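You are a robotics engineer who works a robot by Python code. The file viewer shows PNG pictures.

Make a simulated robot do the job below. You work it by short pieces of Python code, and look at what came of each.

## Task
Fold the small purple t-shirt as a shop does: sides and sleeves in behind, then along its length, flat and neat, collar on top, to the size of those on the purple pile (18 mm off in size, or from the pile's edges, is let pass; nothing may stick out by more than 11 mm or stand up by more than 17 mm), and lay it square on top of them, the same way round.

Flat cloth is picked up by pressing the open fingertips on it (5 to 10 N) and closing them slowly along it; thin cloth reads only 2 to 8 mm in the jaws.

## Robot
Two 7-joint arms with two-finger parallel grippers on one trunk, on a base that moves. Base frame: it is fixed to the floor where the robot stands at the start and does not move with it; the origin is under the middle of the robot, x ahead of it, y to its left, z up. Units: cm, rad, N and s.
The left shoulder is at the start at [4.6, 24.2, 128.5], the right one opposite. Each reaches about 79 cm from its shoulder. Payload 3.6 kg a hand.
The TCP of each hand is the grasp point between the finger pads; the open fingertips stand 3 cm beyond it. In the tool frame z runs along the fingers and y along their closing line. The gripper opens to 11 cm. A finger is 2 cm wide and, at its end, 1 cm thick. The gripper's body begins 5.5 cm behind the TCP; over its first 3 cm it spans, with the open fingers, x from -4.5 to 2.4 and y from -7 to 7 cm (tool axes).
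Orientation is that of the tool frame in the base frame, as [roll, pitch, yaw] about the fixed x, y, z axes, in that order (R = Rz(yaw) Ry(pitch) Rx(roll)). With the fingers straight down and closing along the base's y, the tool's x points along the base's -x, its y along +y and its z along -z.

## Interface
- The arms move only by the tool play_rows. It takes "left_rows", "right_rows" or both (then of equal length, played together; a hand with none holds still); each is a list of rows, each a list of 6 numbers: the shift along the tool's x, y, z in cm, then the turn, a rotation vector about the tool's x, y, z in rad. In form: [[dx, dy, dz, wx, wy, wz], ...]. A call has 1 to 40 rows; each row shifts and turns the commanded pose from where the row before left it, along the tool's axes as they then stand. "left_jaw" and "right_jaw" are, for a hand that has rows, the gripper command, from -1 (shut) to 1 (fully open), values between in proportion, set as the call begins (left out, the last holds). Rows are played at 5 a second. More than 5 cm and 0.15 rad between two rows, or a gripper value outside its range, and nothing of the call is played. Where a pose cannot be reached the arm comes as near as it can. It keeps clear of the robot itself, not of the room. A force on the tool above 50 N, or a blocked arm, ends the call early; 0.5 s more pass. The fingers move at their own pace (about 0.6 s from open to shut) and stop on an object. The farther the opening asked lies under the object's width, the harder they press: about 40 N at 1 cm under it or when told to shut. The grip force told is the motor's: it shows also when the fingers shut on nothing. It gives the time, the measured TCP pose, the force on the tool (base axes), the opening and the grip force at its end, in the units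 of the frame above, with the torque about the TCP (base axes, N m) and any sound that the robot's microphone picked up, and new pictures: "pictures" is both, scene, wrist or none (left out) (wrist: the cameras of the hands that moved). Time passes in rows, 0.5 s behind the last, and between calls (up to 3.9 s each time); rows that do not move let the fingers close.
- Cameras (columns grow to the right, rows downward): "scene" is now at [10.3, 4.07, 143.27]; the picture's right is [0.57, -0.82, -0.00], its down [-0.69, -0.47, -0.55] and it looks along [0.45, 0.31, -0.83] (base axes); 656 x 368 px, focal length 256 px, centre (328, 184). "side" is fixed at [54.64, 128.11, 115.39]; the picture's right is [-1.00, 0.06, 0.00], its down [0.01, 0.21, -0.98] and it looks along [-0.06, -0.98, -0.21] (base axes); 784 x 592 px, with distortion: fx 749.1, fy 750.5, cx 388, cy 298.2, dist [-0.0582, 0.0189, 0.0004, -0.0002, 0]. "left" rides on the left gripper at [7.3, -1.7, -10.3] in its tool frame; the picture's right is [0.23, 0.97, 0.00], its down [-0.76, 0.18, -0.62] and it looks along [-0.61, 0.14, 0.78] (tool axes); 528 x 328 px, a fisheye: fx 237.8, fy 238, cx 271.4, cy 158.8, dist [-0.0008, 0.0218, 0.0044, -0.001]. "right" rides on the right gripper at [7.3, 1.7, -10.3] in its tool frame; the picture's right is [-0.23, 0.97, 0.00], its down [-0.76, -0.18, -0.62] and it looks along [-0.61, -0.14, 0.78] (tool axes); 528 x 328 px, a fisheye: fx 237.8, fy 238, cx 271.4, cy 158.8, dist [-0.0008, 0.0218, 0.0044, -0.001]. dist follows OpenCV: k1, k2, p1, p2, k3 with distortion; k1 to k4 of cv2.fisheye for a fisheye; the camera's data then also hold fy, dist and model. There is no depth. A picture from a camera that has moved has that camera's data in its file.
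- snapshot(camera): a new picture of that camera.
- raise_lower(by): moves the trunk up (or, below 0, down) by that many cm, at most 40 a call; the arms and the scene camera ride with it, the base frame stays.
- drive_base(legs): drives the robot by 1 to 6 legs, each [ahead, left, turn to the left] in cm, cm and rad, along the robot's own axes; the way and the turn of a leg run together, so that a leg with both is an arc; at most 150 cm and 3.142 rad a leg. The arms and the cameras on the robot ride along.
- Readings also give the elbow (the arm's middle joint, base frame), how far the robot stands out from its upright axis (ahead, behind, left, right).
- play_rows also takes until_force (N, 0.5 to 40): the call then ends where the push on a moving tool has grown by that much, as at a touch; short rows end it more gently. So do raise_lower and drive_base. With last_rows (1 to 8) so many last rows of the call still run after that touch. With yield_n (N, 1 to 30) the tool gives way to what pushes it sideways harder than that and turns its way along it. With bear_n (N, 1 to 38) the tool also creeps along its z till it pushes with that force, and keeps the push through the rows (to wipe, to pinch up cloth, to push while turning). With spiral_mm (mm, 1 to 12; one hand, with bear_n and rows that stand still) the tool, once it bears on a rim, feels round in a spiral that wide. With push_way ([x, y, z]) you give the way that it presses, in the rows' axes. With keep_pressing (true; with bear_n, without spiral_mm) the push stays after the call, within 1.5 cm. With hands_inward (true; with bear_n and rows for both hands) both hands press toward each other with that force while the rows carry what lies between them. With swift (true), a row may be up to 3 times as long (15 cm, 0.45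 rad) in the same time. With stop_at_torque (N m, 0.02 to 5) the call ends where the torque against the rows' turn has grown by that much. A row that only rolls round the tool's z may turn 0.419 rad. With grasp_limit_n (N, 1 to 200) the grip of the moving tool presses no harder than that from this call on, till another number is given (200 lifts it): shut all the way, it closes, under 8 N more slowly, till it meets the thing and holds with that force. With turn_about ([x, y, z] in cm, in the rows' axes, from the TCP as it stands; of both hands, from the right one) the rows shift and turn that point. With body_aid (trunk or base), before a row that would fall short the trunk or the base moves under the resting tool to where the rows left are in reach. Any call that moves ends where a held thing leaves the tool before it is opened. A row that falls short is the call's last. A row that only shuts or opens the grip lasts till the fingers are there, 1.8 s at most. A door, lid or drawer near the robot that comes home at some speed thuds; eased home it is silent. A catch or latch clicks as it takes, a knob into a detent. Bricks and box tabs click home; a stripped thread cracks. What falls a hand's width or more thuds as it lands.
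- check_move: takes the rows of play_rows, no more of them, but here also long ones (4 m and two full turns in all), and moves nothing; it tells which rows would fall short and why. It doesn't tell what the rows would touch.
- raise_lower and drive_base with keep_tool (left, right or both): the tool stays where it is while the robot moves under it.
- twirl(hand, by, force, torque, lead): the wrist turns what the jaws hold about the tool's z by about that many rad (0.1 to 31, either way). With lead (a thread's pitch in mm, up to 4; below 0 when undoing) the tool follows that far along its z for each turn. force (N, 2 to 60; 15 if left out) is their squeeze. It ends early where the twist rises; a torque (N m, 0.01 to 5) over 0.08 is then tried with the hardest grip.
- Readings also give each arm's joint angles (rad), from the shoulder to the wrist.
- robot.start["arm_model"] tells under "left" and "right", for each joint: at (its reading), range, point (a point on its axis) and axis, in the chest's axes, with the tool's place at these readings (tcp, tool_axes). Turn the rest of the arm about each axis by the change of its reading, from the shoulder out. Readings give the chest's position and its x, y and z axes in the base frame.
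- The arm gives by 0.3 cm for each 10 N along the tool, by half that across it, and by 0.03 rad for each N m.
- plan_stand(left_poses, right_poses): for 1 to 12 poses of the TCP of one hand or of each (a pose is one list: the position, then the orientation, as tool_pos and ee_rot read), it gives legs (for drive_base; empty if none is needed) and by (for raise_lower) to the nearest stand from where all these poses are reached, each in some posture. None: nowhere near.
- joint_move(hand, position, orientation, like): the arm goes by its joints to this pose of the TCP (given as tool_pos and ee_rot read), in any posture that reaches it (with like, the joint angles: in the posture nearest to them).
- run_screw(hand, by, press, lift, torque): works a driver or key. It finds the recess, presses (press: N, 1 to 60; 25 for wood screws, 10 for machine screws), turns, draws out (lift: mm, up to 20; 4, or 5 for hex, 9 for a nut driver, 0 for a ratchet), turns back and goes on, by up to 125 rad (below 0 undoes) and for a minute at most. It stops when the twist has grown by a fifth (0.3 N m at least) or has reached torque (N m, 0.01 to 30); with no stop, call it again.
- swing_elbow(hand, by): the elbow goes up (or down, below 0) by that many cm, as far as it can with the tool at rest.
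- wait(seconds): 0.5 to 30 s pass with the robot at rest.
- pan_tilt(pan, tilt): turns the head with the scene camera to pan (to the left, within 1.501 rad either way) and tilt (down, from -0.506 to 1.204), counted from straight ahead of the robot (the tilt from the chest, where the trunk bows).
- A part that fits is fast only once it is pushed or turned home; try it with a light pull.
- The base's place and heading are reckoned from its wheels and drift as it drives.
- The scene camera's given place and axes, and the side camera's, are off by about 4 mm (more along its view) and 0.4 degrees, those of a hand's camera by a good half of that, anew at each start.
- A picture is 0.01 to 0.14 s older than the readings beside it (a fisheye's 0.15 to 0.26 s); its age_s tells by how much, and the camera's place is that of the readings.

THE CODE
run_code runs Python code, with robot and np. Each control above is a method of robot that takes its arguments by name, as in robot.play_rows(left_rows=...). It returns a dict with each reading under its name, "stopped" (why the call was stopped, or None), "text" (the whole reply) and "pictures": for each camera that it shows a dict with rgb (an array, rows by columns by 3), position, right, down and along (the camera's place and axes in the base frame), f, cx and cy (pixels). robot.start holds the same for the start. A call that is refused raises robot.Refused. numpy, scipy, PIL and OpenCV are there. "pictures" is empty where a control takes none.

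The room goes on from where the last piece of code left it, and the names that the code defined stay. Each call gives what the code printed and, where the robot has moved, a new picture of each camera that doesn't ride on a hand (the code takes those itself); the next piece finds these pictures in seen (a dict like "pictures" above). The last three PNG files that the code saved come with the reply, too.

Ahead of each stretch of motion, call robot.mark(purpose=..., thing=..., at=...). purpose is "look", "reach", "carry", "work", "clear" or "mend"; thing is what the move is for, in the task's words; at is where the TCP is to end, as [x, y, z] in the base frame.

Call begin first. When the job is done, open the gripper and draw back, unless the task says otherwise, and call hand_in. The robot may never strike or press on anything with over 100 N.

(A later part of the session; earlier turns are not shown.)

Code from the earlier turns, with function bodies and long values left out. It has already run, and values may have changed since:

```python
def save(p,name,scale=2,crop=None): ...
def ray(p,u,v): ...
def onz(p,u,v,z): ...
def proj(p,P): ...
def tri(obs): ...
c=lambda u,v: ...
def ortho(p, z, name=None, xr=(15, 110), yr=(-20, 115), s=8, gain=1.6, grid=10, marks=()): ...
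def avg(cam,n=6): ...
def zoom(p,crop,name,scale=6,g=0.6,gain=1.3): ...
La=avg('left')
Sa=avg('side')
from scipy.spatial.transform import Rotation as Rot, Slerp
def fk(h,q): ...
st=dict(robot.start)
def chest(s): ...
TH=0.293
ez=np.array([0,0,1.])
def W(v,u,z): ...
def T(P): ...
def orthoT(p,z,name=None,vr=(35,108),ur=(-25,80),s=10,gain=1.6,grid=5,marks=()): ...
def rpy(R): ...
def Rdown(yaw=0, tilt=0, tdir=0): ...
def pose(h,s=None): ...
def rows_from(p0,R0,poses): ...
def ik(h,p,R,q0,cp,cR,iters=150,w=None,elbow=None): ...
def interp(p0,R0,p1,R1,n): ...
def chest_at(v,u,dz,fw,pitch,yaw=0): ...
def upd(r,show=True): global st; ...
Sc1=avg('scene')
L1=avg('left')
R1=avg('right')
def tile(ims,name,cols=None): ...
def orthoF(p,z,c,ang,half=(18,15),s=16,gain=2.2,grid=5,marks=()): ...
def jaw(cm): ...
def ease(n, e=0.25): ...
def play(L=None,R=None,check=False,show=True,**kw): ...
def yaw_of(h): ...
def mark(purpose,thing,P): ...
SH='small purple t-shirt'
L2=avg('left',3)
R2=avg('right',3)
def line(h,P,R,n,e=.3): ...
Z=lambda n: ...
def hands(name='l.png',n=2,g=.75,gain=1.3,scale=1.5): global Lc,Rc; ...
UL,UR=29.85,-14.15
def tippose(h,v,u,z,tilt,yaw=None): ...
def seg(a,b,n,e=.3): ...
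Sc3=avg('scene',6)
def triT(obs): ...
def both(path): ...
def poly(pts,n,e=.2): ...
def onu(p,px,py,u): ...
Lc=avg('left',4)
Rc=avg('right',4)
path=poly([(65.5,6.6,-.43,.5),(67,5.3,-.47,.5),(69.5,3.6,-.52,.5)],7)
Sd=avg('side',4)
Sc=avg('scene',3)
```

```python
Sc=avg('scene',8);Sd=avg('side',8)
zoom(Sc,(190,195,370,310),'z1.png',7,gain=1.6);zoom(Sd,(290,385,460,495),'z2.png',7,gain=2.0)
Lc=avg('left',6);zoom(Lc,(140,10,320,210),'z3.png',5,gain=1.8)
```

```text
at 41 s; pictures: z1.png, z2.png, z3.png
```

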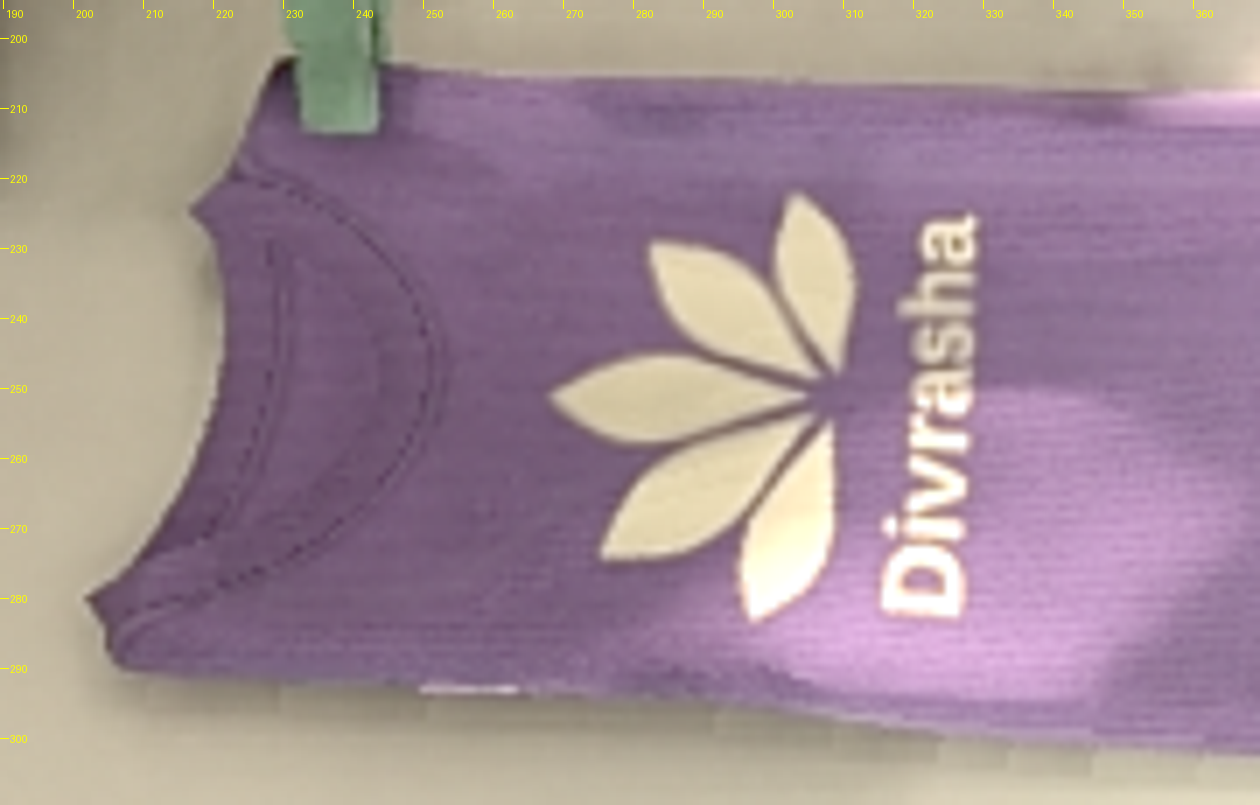

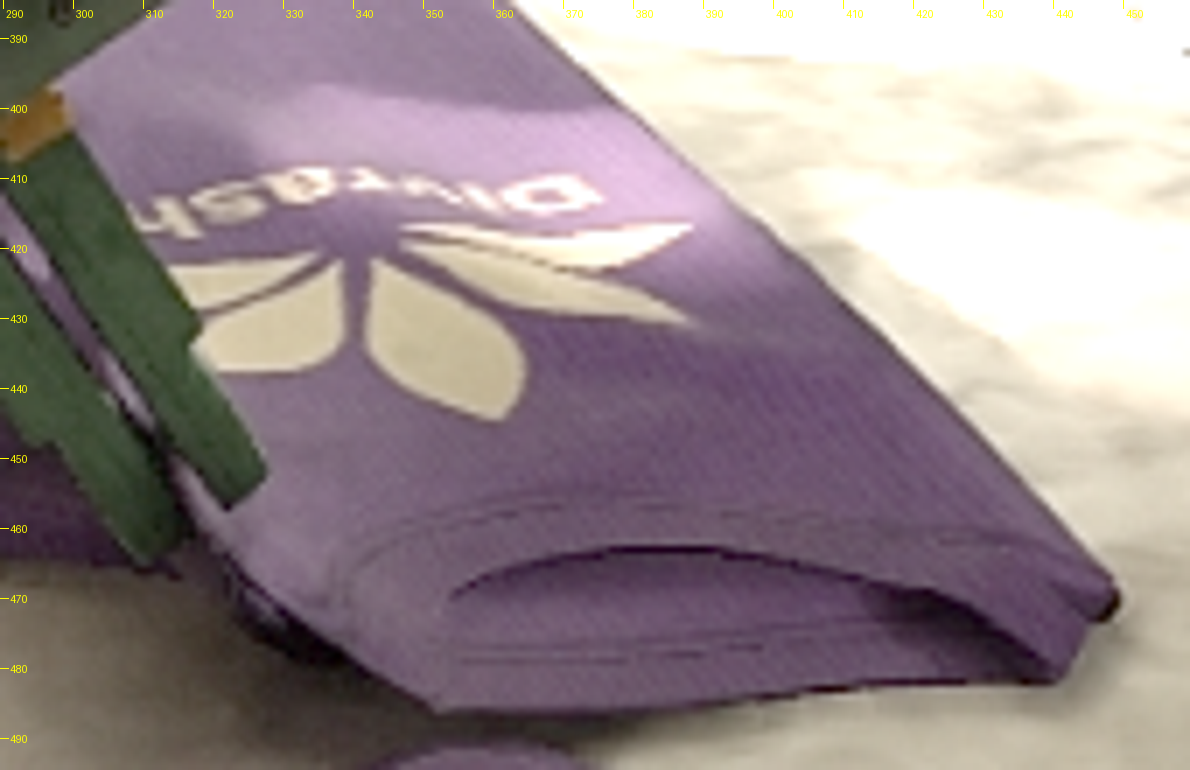

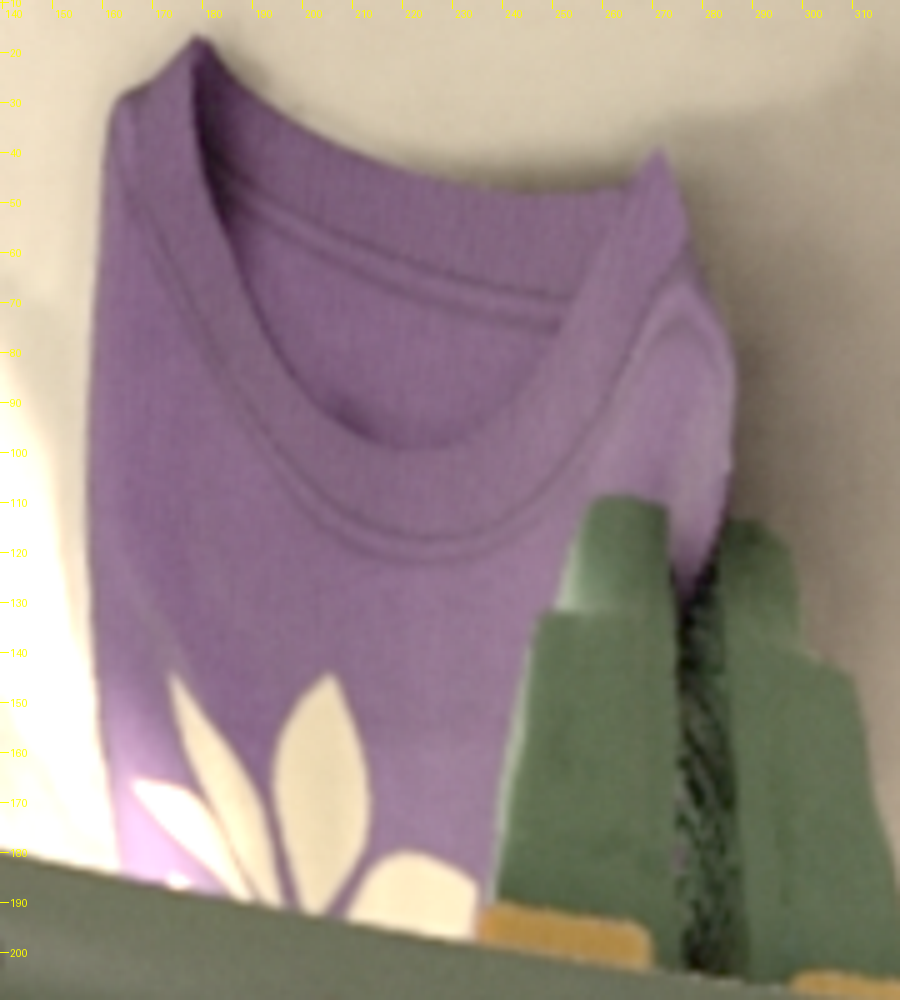

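```python
for nme,a,b in [('mid tip',(267.5,251.3),(361.5,445)),('near2 tip',(275,274.5),(389,431)),('near1 tip',(296.5,283.5),(389,416.5)),('centre',(307,251),(341,420)),('D',(327,282.5),(373,409.5)),('neck n',(201.5,280),(441,482)),('neck f',(216.5,224.5),(352,486)),('collar front',(252.5,246),(378,454.5))]:
    print(nme,triT([(Sc,*a),(Sd,*b)]))
```

```text
mid tip (array([61.69, 23.03, 77.43]), [0.01, 0.01])
near2 tip (array([57.03, 20.54, 77.69]), [0.04, 0.04])
near1 tip (array([55.48, 16.27, 77.95]), [0.0, 0.0])
centre (array([61.98, 15.08, 77.89]), [0.0, 0.0])
D (array([56.09, 10.84, 77.19]), [0.18, 0.18])
neck n (array([55.72, 34.43, 76.55]), [0.14, 0.14])
neck f (array([66.77, 34.96, 78.22]), [0.0, 0.0])
collar front (array([61.59, 26.47, 77.85]), [0.86, 0.86])
at 41 s; pictures: none, as the robot has not moved
```

```python
path=poly([(69.5,3.6,-.52,.5),(71.3,2.6,-.55,.45),(72.4,1.2,-.58,.3)],7)
r=play(*both(path))
hands(scale=2)
Sd=avg('side',4);zoom(Sd,(240,320,500,500),'z2.png',4,gain=1.9)
Sc=avg('scene',3)
tile([orthoT(p,77.2,vr=(49,80),ur=(-22,40),s=14,gain=2) for p in (Sc,Lc,Rc)],'o1.png',1)
```

```text
t 43.1 stopped None
left T [73.98 30.05 80.28] rot [-2.559, 0.0, 1.864] F [0.2, -0.6, -0.2] gap 0.38 23.8 q [1.569, 0.351, -1.559, 0.86, 2.637, -2.393, -0.134]
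right T [ 74.18 -14.3   79.99] rot [2.557, 0.004, -1.281] F [-0.6, 0.5, -0.2] gap 0.43 25.6 q [1.63, 0.408, -1.724, 0.873, -2.112, 2.278, 1.222]
at 43 s; pictures: scene, side, l.png, z2.png, o1.png
```

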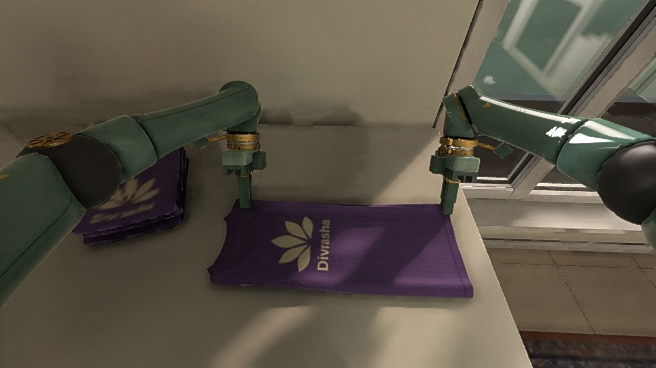

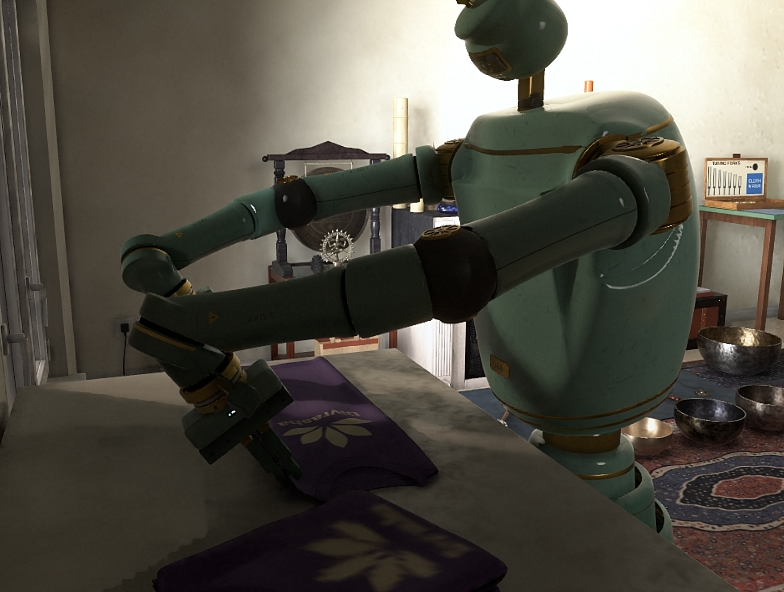

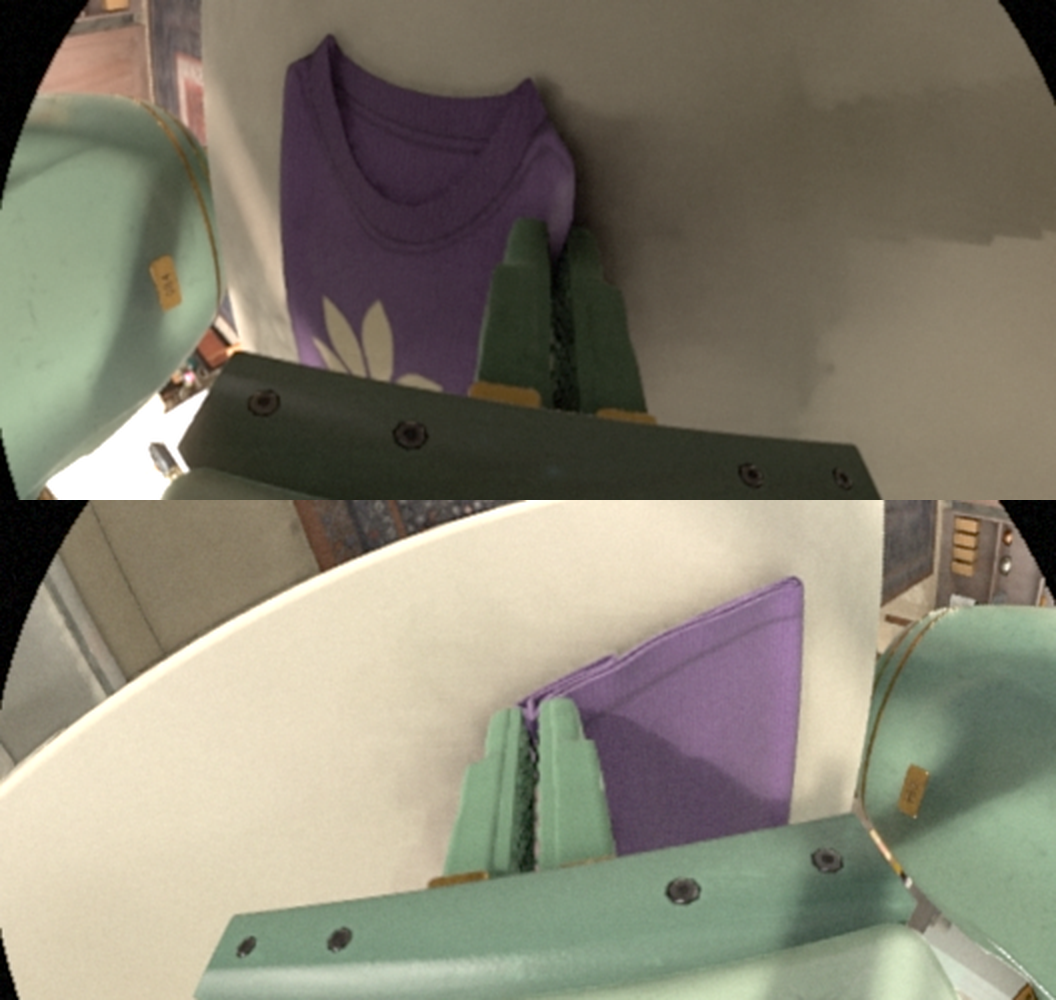

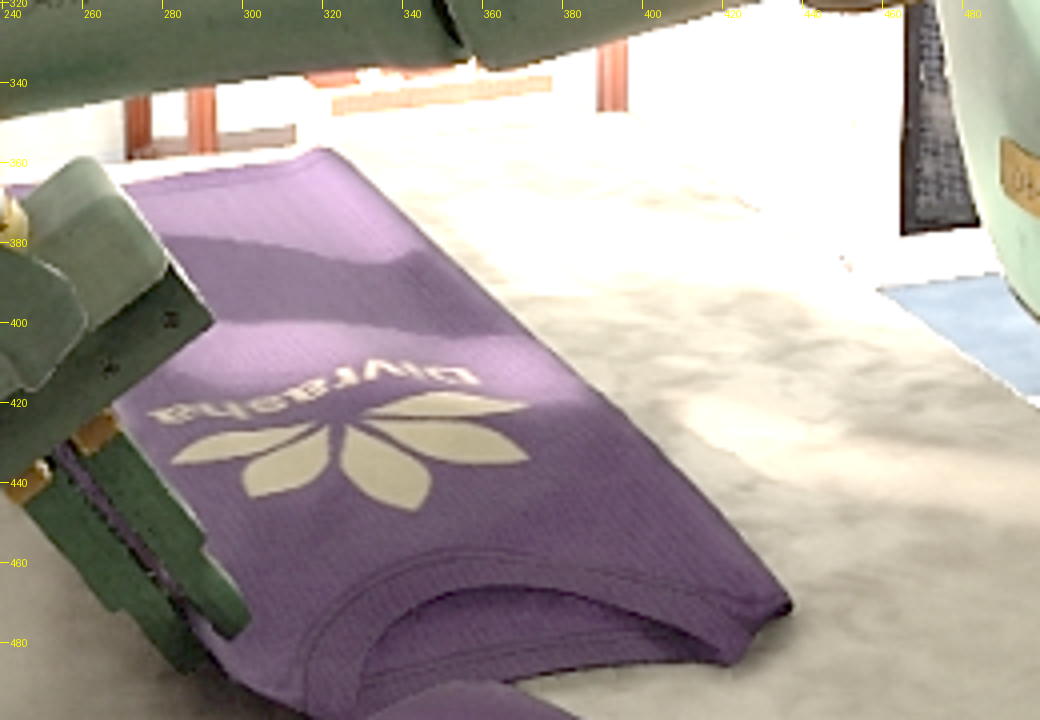

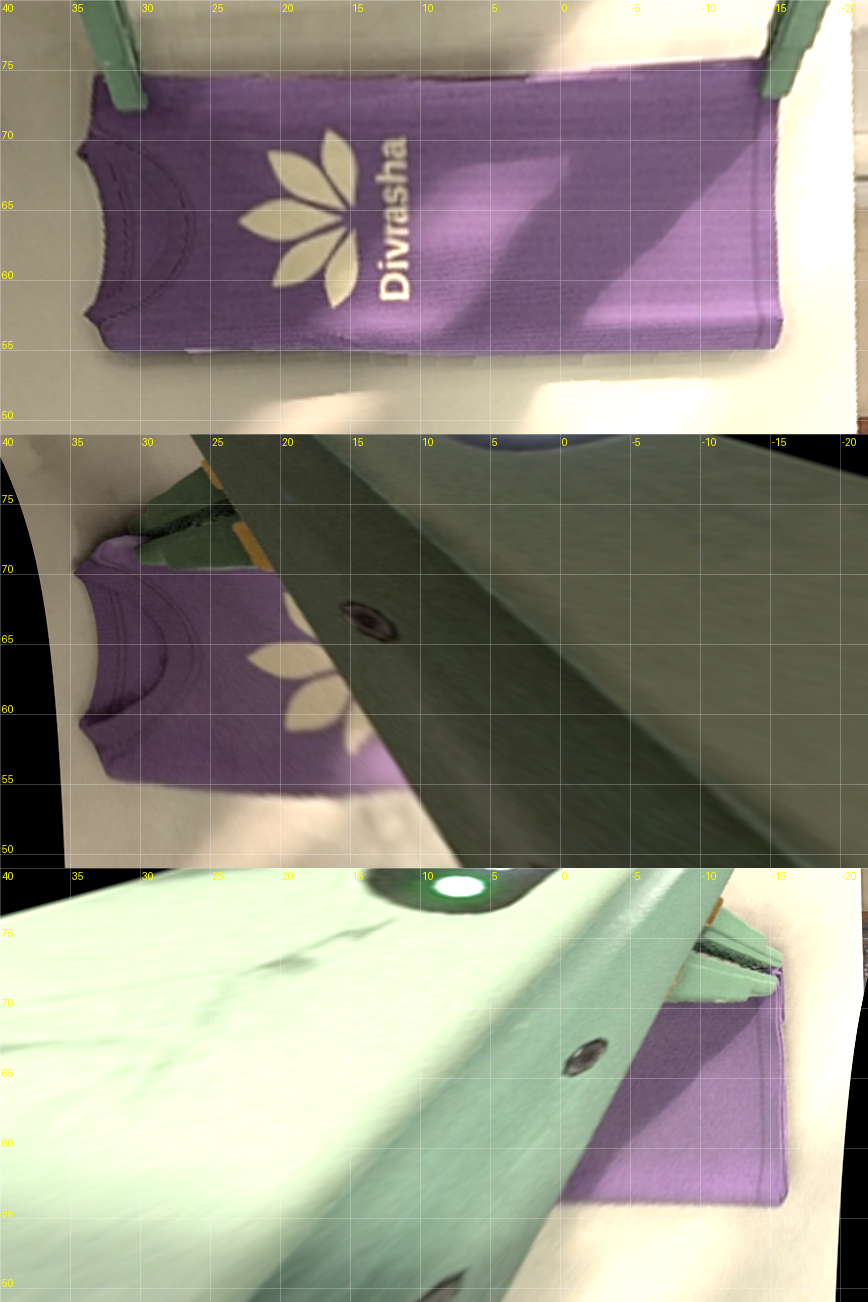

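```python
mark('clear',SH,W(74,UL,89))
path=[(72.4,1.2,-.58,.3),(72.7,1.5,-.58,.3),(73.4,2.2,-.56,.3),(74.3,3.3,-.5,.3),(74.9,4.8,-.4,.3),(75,6.6,-.28,.3),(74.6,8.4,-.16,.3),(74.2,9.6,-.06,.3),(74,10,0,.3)]
r=play(*both(path),left_jaw=jaw(3),right_jaw=jaw(3))
hands(scale=2)
Sd=avg('side',4);zoom(Sd,(200,340,480,510),'z2.png',4,gain=1.9)
Sc=avg('scene',4)
tile([orthoT(p,77.2,vr=(49,80),ur=(-22,40),s=14,gain=2) for p in (Sc,Lc,Rc)],'o1.png',1)
```

```text
t 45.3 stopped None
left T [73.96 29.97 89.56] rot [3.142, 0.0, 1.866] F [-0.8, 0.6, 0.7] gap 2.98 0.0 q [1.642, 0.698, -1.363, 1.66, 2.147, -2.066, 0.065]
right T [ 74.13 -14.37  89.3 ] rot [3.141, 0.0, -1.28] F [-1.0, 0.2, -0.9] gap 3.05 0.0 q [1.703, 0.784, -1.459, 1.672, -2.292, 1.972, 1.815]
at 45 s; pictures: scene, side, l.png, z2.png, o1.png
```

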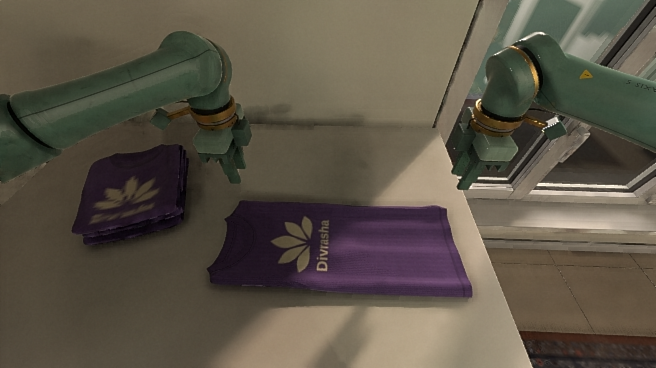

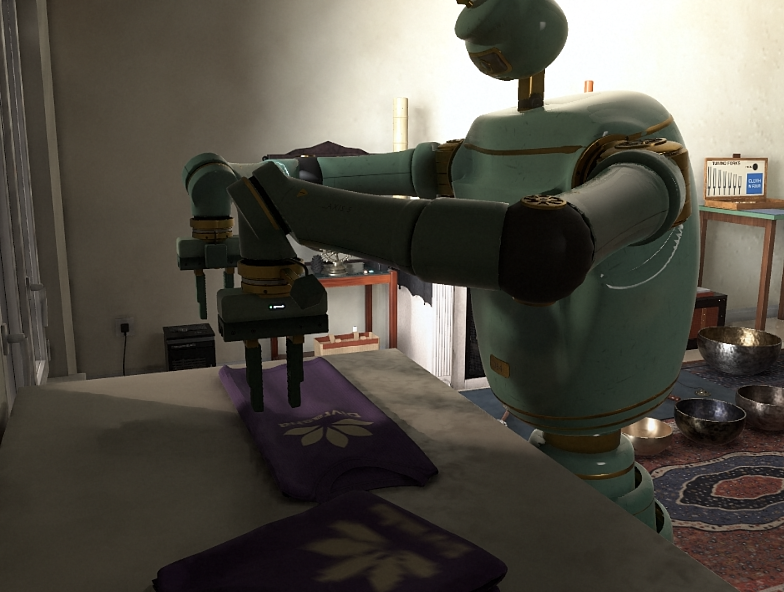

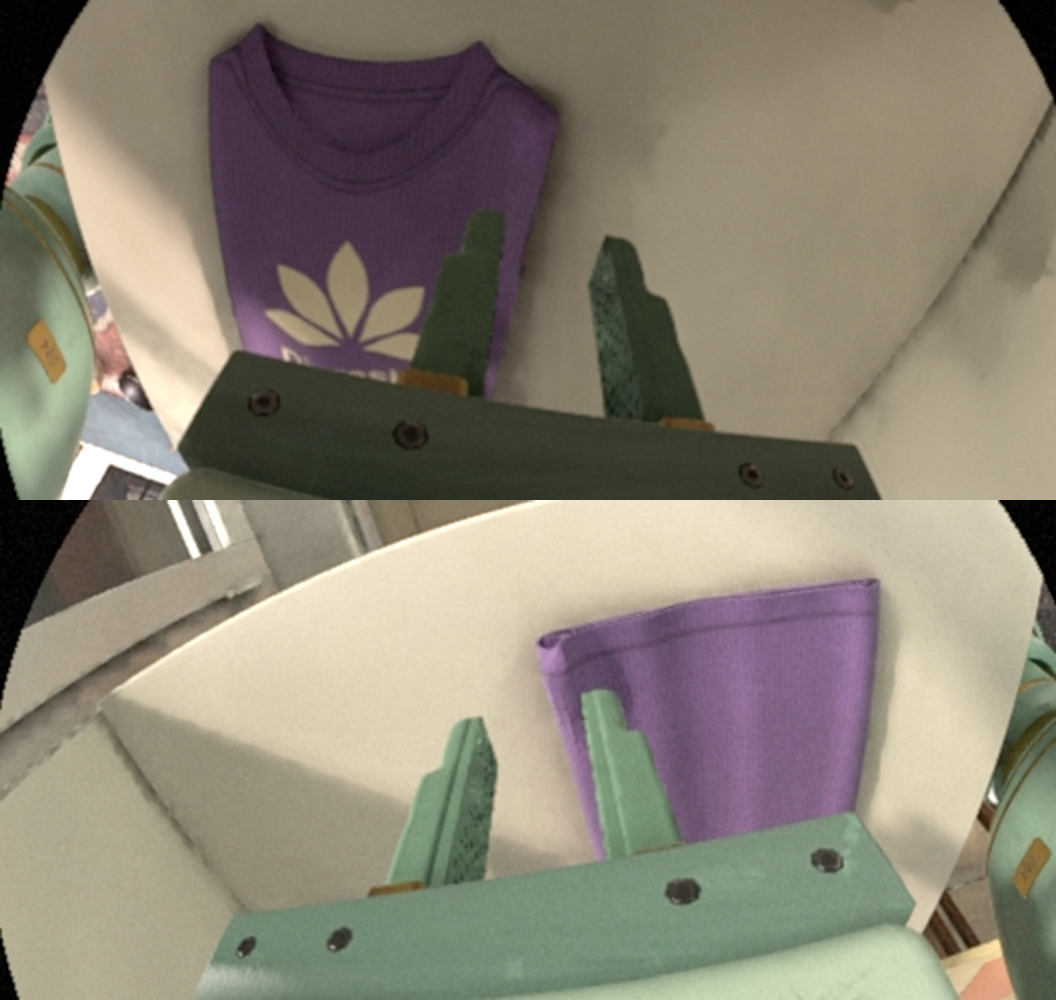

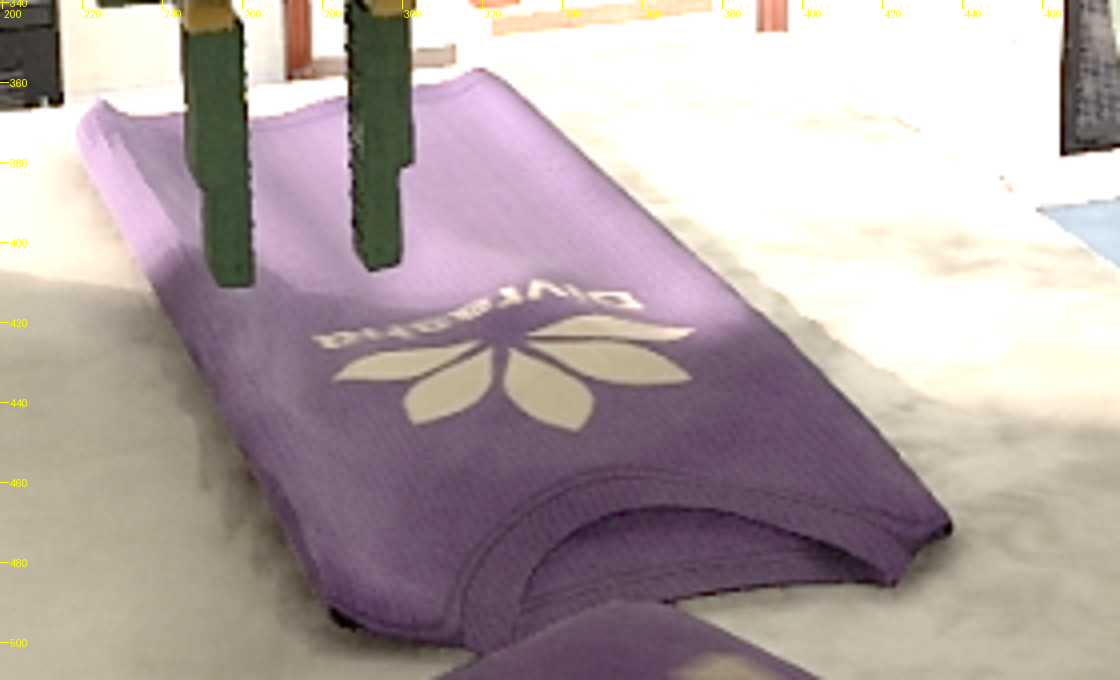

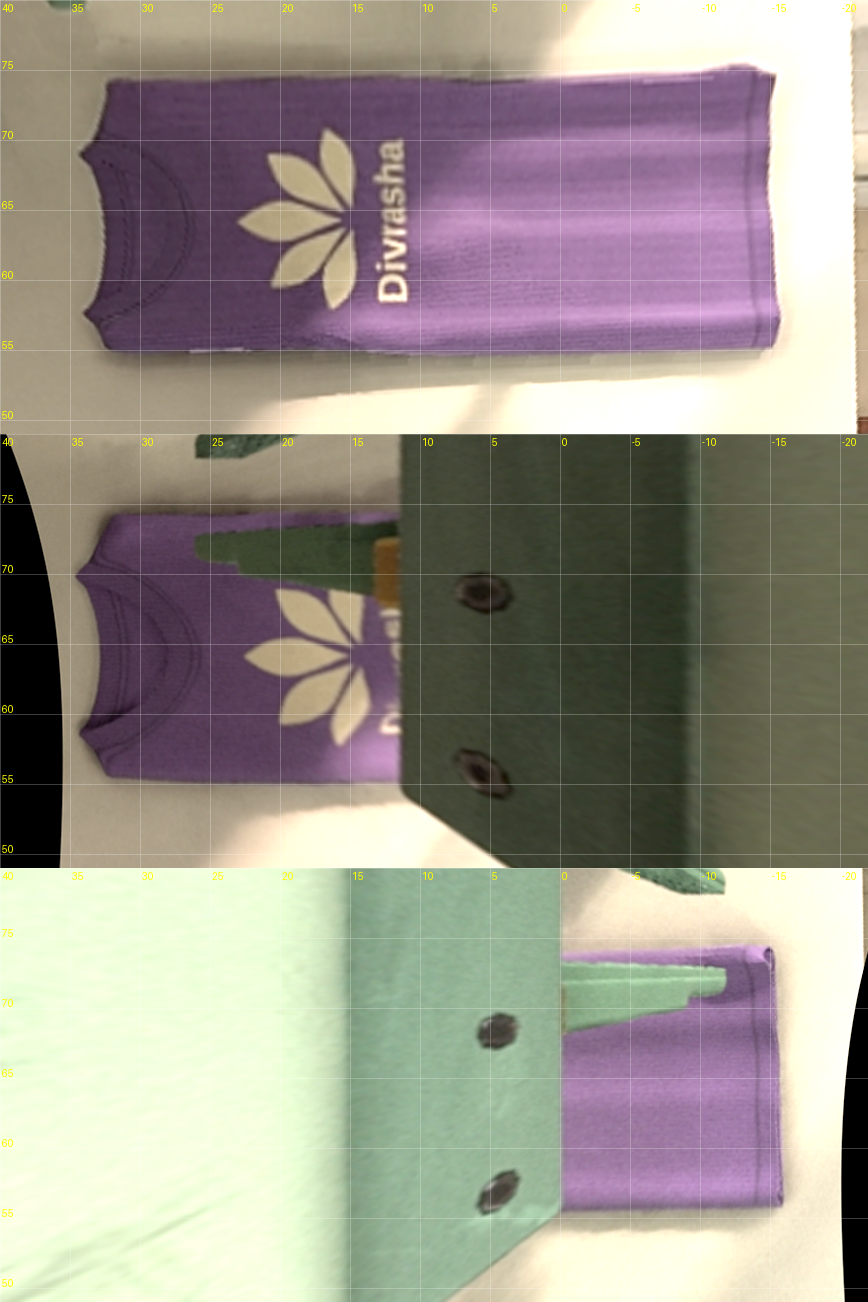

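```python
Sc=avg('scene',10)
zoom(Sc3,(60,130,200,255),'z1.png',8,gain=1.9);zoom(Sc1,(255,95,350,180),'z2.png',11,gain=2.0);zoom(R1,(425,80,528,200),'z3.png',8,gain=1.9)
```

```text
at 45 s; pictures: z1.png, z2.png, z3.png
```

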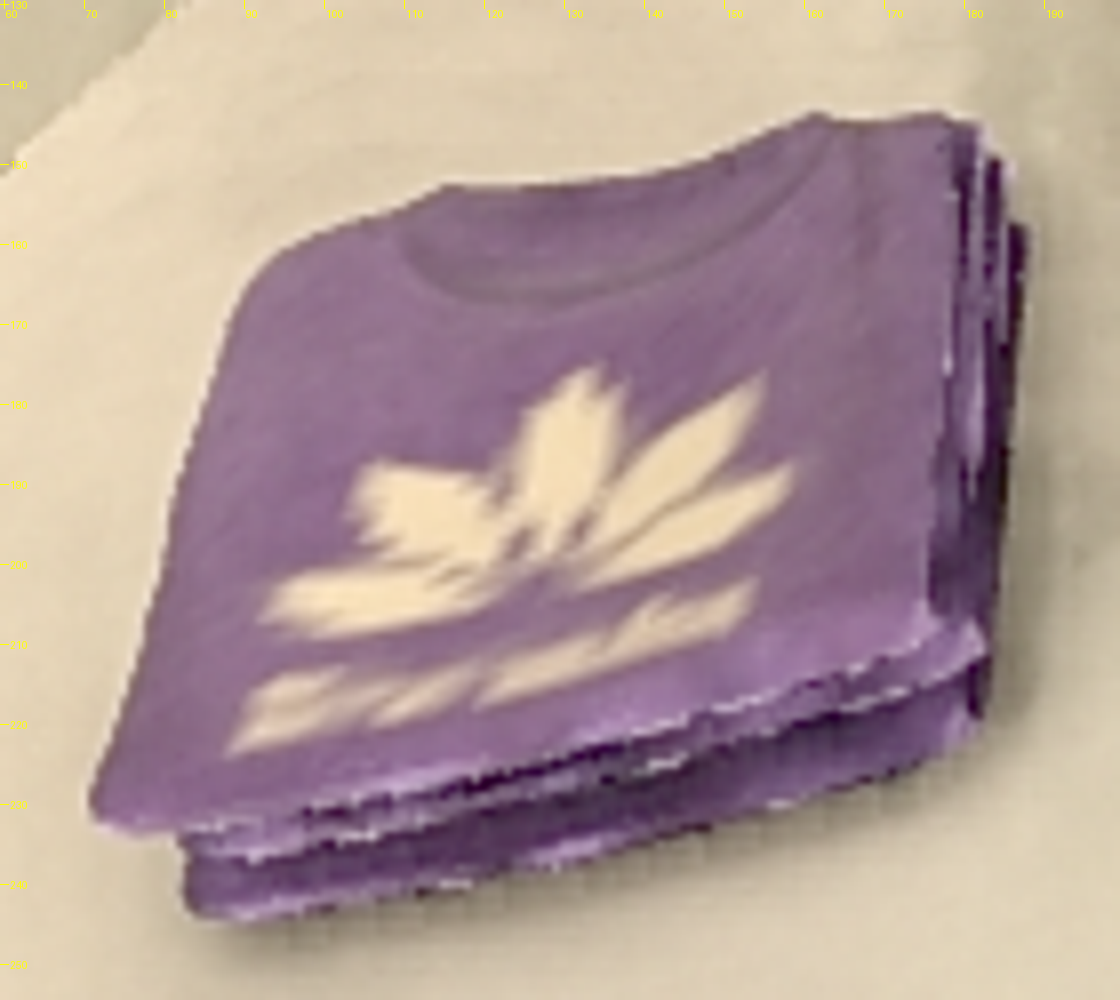

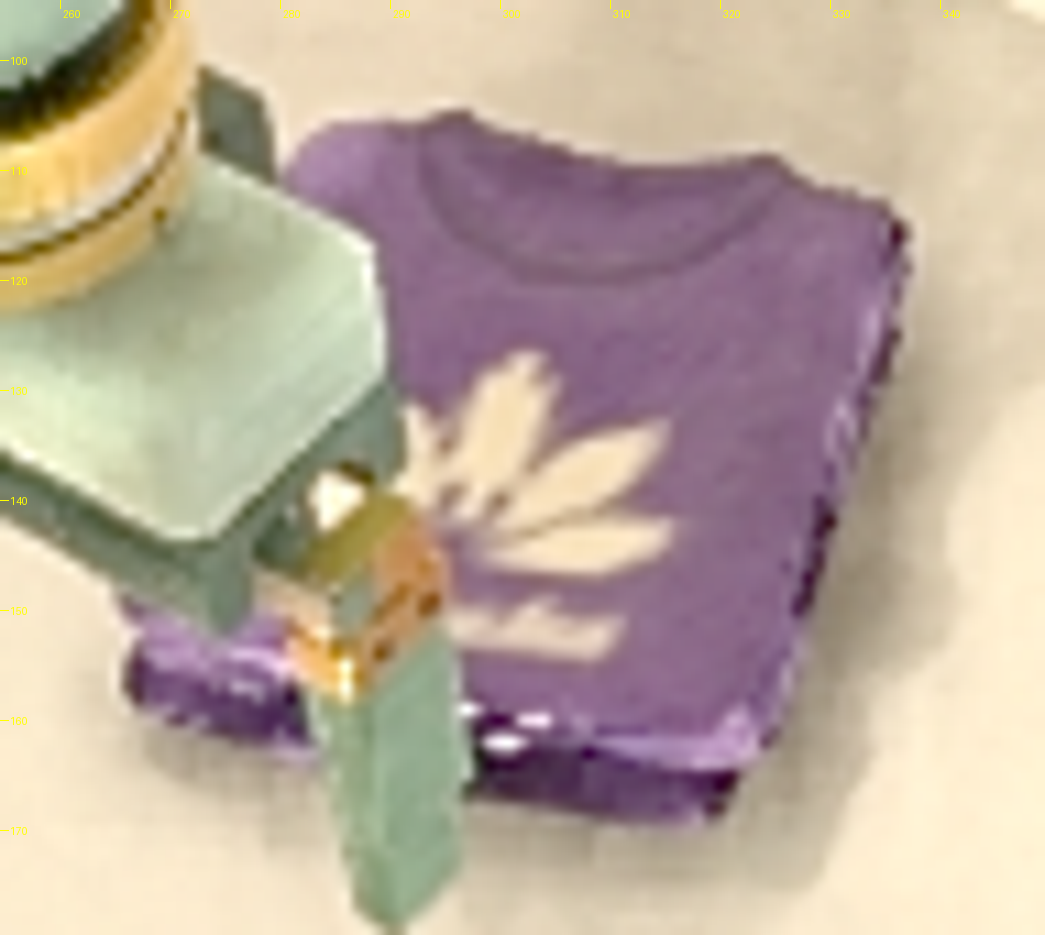

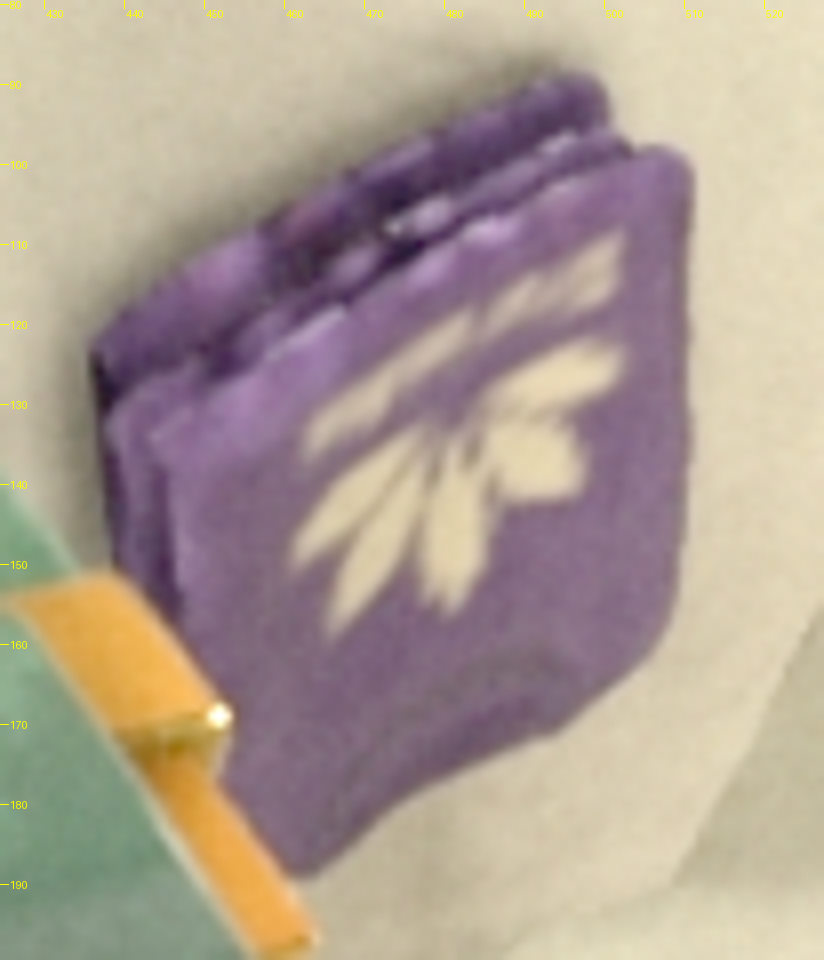

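```python
PA=0.70;PC=np.array([56,76,0.]);pa=np.array([np.cos(PA),np.sin(PA),0]);pb=np.array([-np.sin(PA),np.cos(PA),0])
def Pf(X): X=np.asarray(X,float)-PC;return np.array([X@pa,X@pb,X[2]])
def PW(a,b,z): return PC+a*pa+b*pb+z*ez
def triP(obs):
    X,e=tri(obs);return Pf(X).round(2),e
print('neck L',triP([(Sc3,115,152.3),(Sc1,296,104.5)]))
print('neck R',triP([(Sc3,161.5,143.3),(Sc1,324.5,108.5)]))
print('leaf tip',triP([(Sc3,133.5,174.5),(Sc1,303,126)]),triP([(Sc3,133.5,174.5),(Sc1,303,126),(Sa,300,547),(L1,307.5,201)]))
print('leaf R2',triP([(Sc3,155.5,175.5),(Sc1,315.7,132.7)]),triP([(Sc3,155.5,175.5),(Sc1,315.7,132.7),(Sa,296,547),(L1,284,197)]))
print('leaf R1',triP([(Sc3,159,187),(Sc1,316,142)]),triP([(Sc3,159,187),(Sc1,316,142),(Sa,327,526),(L1,275.5,183)]))
print('text R',triP([(Sc3,154,202),(Sc1,311.5,151)]),triP([(Sc3,154,202),(Sc1,311.5,151),(Sa,366,508),(L1,275.5,168)]))
print('leaf L1',triP([(Sc3,91.5,207),(Sa,441,571),(L1,338.5,175),(La,434,188)]))
print('shoulder R',triP([(Sc3,178,143.5),(Sc1,335.5,113),(Sa,157,572)]))
print('corner BR',triP([(Sc3,176,207),(Sc1,323.5,161),(L1,253,157)]))
print('corner BL',triP([(Sc3,71,231),(Sa,507,569),(La,444,167)]))
for z in (80,81,82):print(z,Pf(onz(Sc3,115,152.3,z)).round(1),Pf(onz(Sc1,296,104.5,z)).round(1),Pf(onz(Sc3,161.5,143.3,z)).round(1),Pf(onz(Sc1,324.5,108.5,z)).round(1))
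```

```text
neck L (array([11.96,  5.45, 81.24]), [0.06, 0.06])
neck R (array([12.73, -5.06, 80.58]), [0.07, 0.07])
leaf tip (array([ 1.9 ,  0.13, 81.11]), [0.08, 0.08]) (array([ 7.000e-02, -1.190e+00,  8.334e+01]), [0.54, 0.72, 1.56, 0.47])
leaf R2 (array([-0.73, -4.98, 81.55]), [0.07, 0.07]) (array([-1.03, -5.29, 81.97]), [0.11, 0.28, 0.15, 0.27])
leaf R1 (array([-4.91, -6.05, 81.67]), [0.04, 0.04]) (array([-5.18, -6.35, 81.95]), [0.13, 0.24, 0.13, 0.31])
text R (array([-9.43, -5.63, 82.16]), [0.07, 0.07]) (array([-9.45, -5.81, 82.27]), [0.22, 0.14, 0.18, 0.19])
leaf L1 (array([-6.3 ,  5.73, 82.7 ]), [0.71, 0.34, 0.3, 0.78])
shoulder R (array([ 9.41, -9.75, 81.97]), [0.12, 0.1, 0.05])
corner BR (array([-11.95,  -9.82,  81.49]), [0.15, 0.22, 0.1])
corner BL (array([-11.16,   8.61,  81.94]), [0.43, 0.18, 0.56])
80 [13.9  6.4 80. ] [13.3  6.  80. ] [13.7 -4.8 80. ] [13.3 -4.9 80. ]
81 [12.4  5.6 81. ] [12.2  5.6 81. ] [12.2 -5.3 81. ] [12.2 -5.1 81. ]
82 [10.9  4.8 82. ] [11.   5.1 82. ] [10.7 -5.9 82. ] [11.  -5.4 82. ]
at 45 s; pictures: none, as the robot has not moved
```

```python
DP=PA-TH
def Rpair(side,yaw,tilt,splay):
    # yaw: table-frame direction of the collar; tilt: fingers lean toward the collar; splay: wrists apart
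    Rb=Rdown(yaw+(-np.pi/2 if side=='left' else np.pi/2))
    d=np.array([np.cos(TH+yaw),np.sin(TH+yaw),0]);l=np.array([-d[1],d[0],0])
    s=-splay if side=='left' else splay
    return Rot.from_rotvec(-tilt*l).as_matrix()@Rot.from_rotvec(s*d).as_matrix()@Rb
def pair(c,yaw,tilt,half,splay,dzl=0.13,dzr=-0.13):
    l=np.array([-np.sin(TH+yaw),np.cos(TH+yaw),0]);out=[]
    for side,sg,dz in(('left',1,dzl),('right',-1,dzr)):
        R=Rpair(side,yaw,tilt,splay);out.append((c+sg*half*l+dz*ez-3*R[:,2],R))
    return out
g=pair(W(64.8,8.9,77),np.pi/2,0,6.5,.08)
for p,R in g:print(T(p).round(2),T(R[:,0]).round(2),T(R[:,2]).round(2))
for spl in(0,.05,.1,.15):
    g=pair(W(64.8,8.9,77),np.pi/2,0,6.5,spl)
    play(line('left',*g[0],8,0),line('right',*g[1],8,0),check=True)
ps=[pair(PW(12,0,107),DP,.45,6.5,.08),pair(PW(0,0,94),DP,.5,6.5,.08),pair(PW(-10.5,0,83.5),DP,.6,6.5,.08)]
print(robot.plan_stand(left_poses=[list(p[0][0])+rpy(p[0][1]) for p in ps],right_poses=[list(p[1][0])+rpy(p[1][1]) for p in ps])['text'])
save(L2,'z1.png',2);save(R2,'z2.png',2)
```

```text
[58.06  8.9  80.12] [-1.    0.   -0.08] [ 0.08 -0.   -1.  ]
[71.54  8.9  79.86] [ 1.   -0.   -0.08] [-0.08  0.   -1.  ]
check: every row is in reach
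check: every row is in reach
check: every row is in reach
check: every row is in reach
legs: [[7.5, 22.5, 0.0], [0.0, 0.0, 0.524]]
by: 0.0
at 45 s; pictures: scene, side, z1.png, z2.png
```

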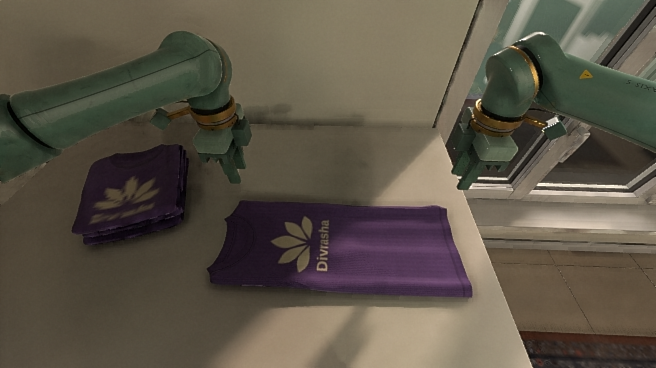

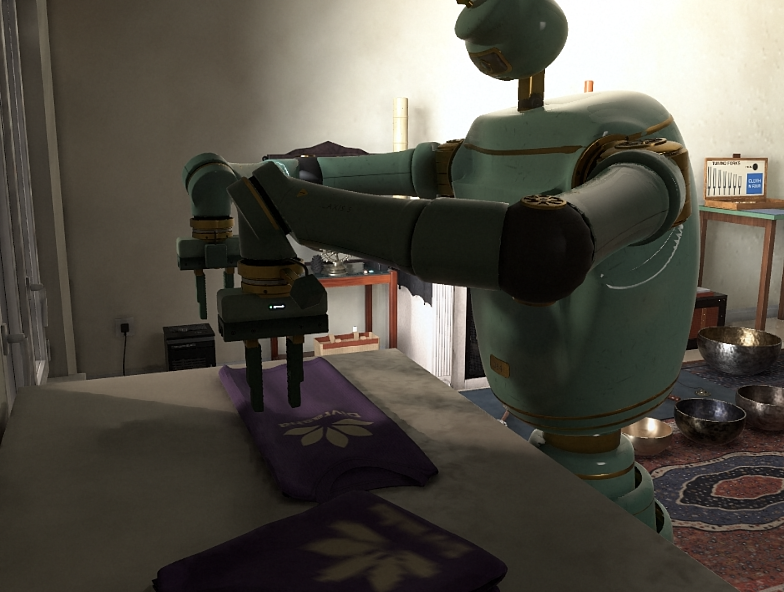

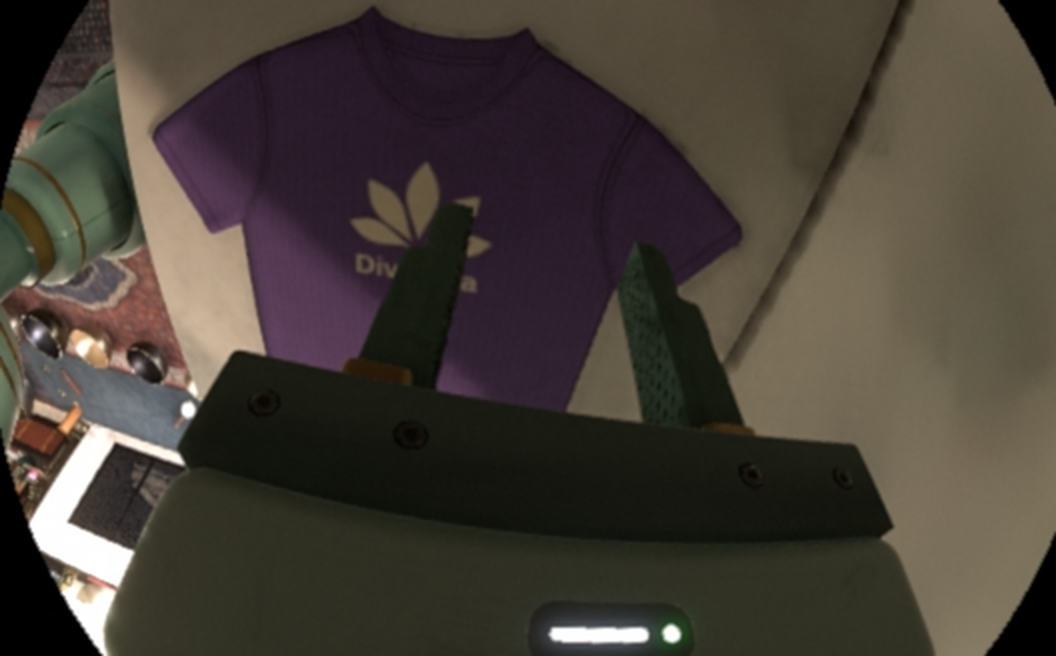

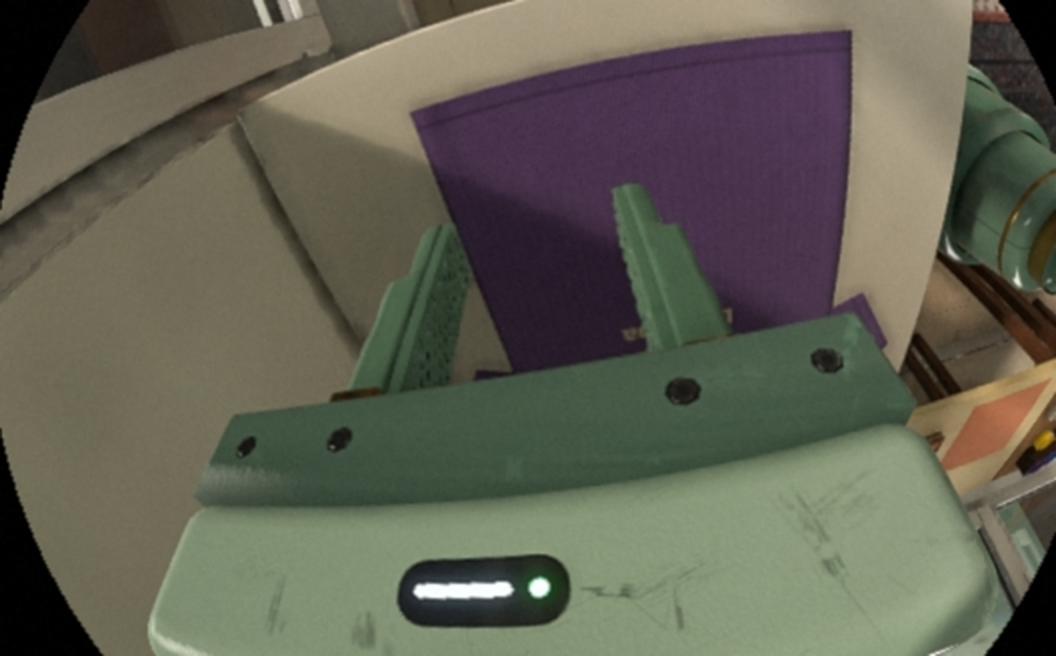

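```python
def arc(h,P,R,n,lift=3):
    p0,R0=pose(h);sl=Slerp([0,1],Rot.from_matrix([R0,R]));out=[]
    for t in ease(n,.3):
        t=min(t,1);s=1-(1-t)**1.5
        p=p0+(P-p0)*s;p[2]=p0[2]+(P[2]-p0[2])*t**2.2
        out.append((p,sl(s if False else t).as_matrix()))
    return out
g=pair(W(64.75,8.9,79.8),np.pi/2,0,6.5,.06)
mark('reach',SH,W(58.2,8.9,80))
Lp=arc('left',*g[0],15);Rp=arc('right',*g[1],15)
r=play(Lp,Rp,left_jaw=jaw(5.5),right_jaw=jaw(5.5))
hands(scale=2)
Sc=avg('scene',3)
mk=[np.array([[50,8.9],[80,8.9]]),[58.25,8.9],[71.25,8.9]]
tile([orthoT(p,77.3,vr=(49,80),ur=(-22,40),s=14,gain=2,marks=mk) for p in (Sc,Lc,Rc)],'o1.png',1)
print(T(st['left_elbow']),T(st['right_elbow']))
```

```text
t 48.7 stopped None
left T [57.97  8.96 82.81] rot [3.138, 0.06, -2.855] F [-0.2, 0.2, -0.1] gap 5.47 0.0 q [1.789, 0.199, -1.813, 1.984, 1.883, -1.641, 2.292]
right T [71.31  8.93 82.65] rot [3.138, 0.059, 0.302] F [-1.4, 0.1, -0.9] gap 5.54 0.0 q [1.698, 0.162, -1.674, 1.388, -2.143, 1.749, 0.688]
[ 60.22473842  36.86674765 107.91      ] [ 60.4412795  -17.08513192 105.5       ]
at 49 s; pictures: scene, side, l.png, o1.png
```

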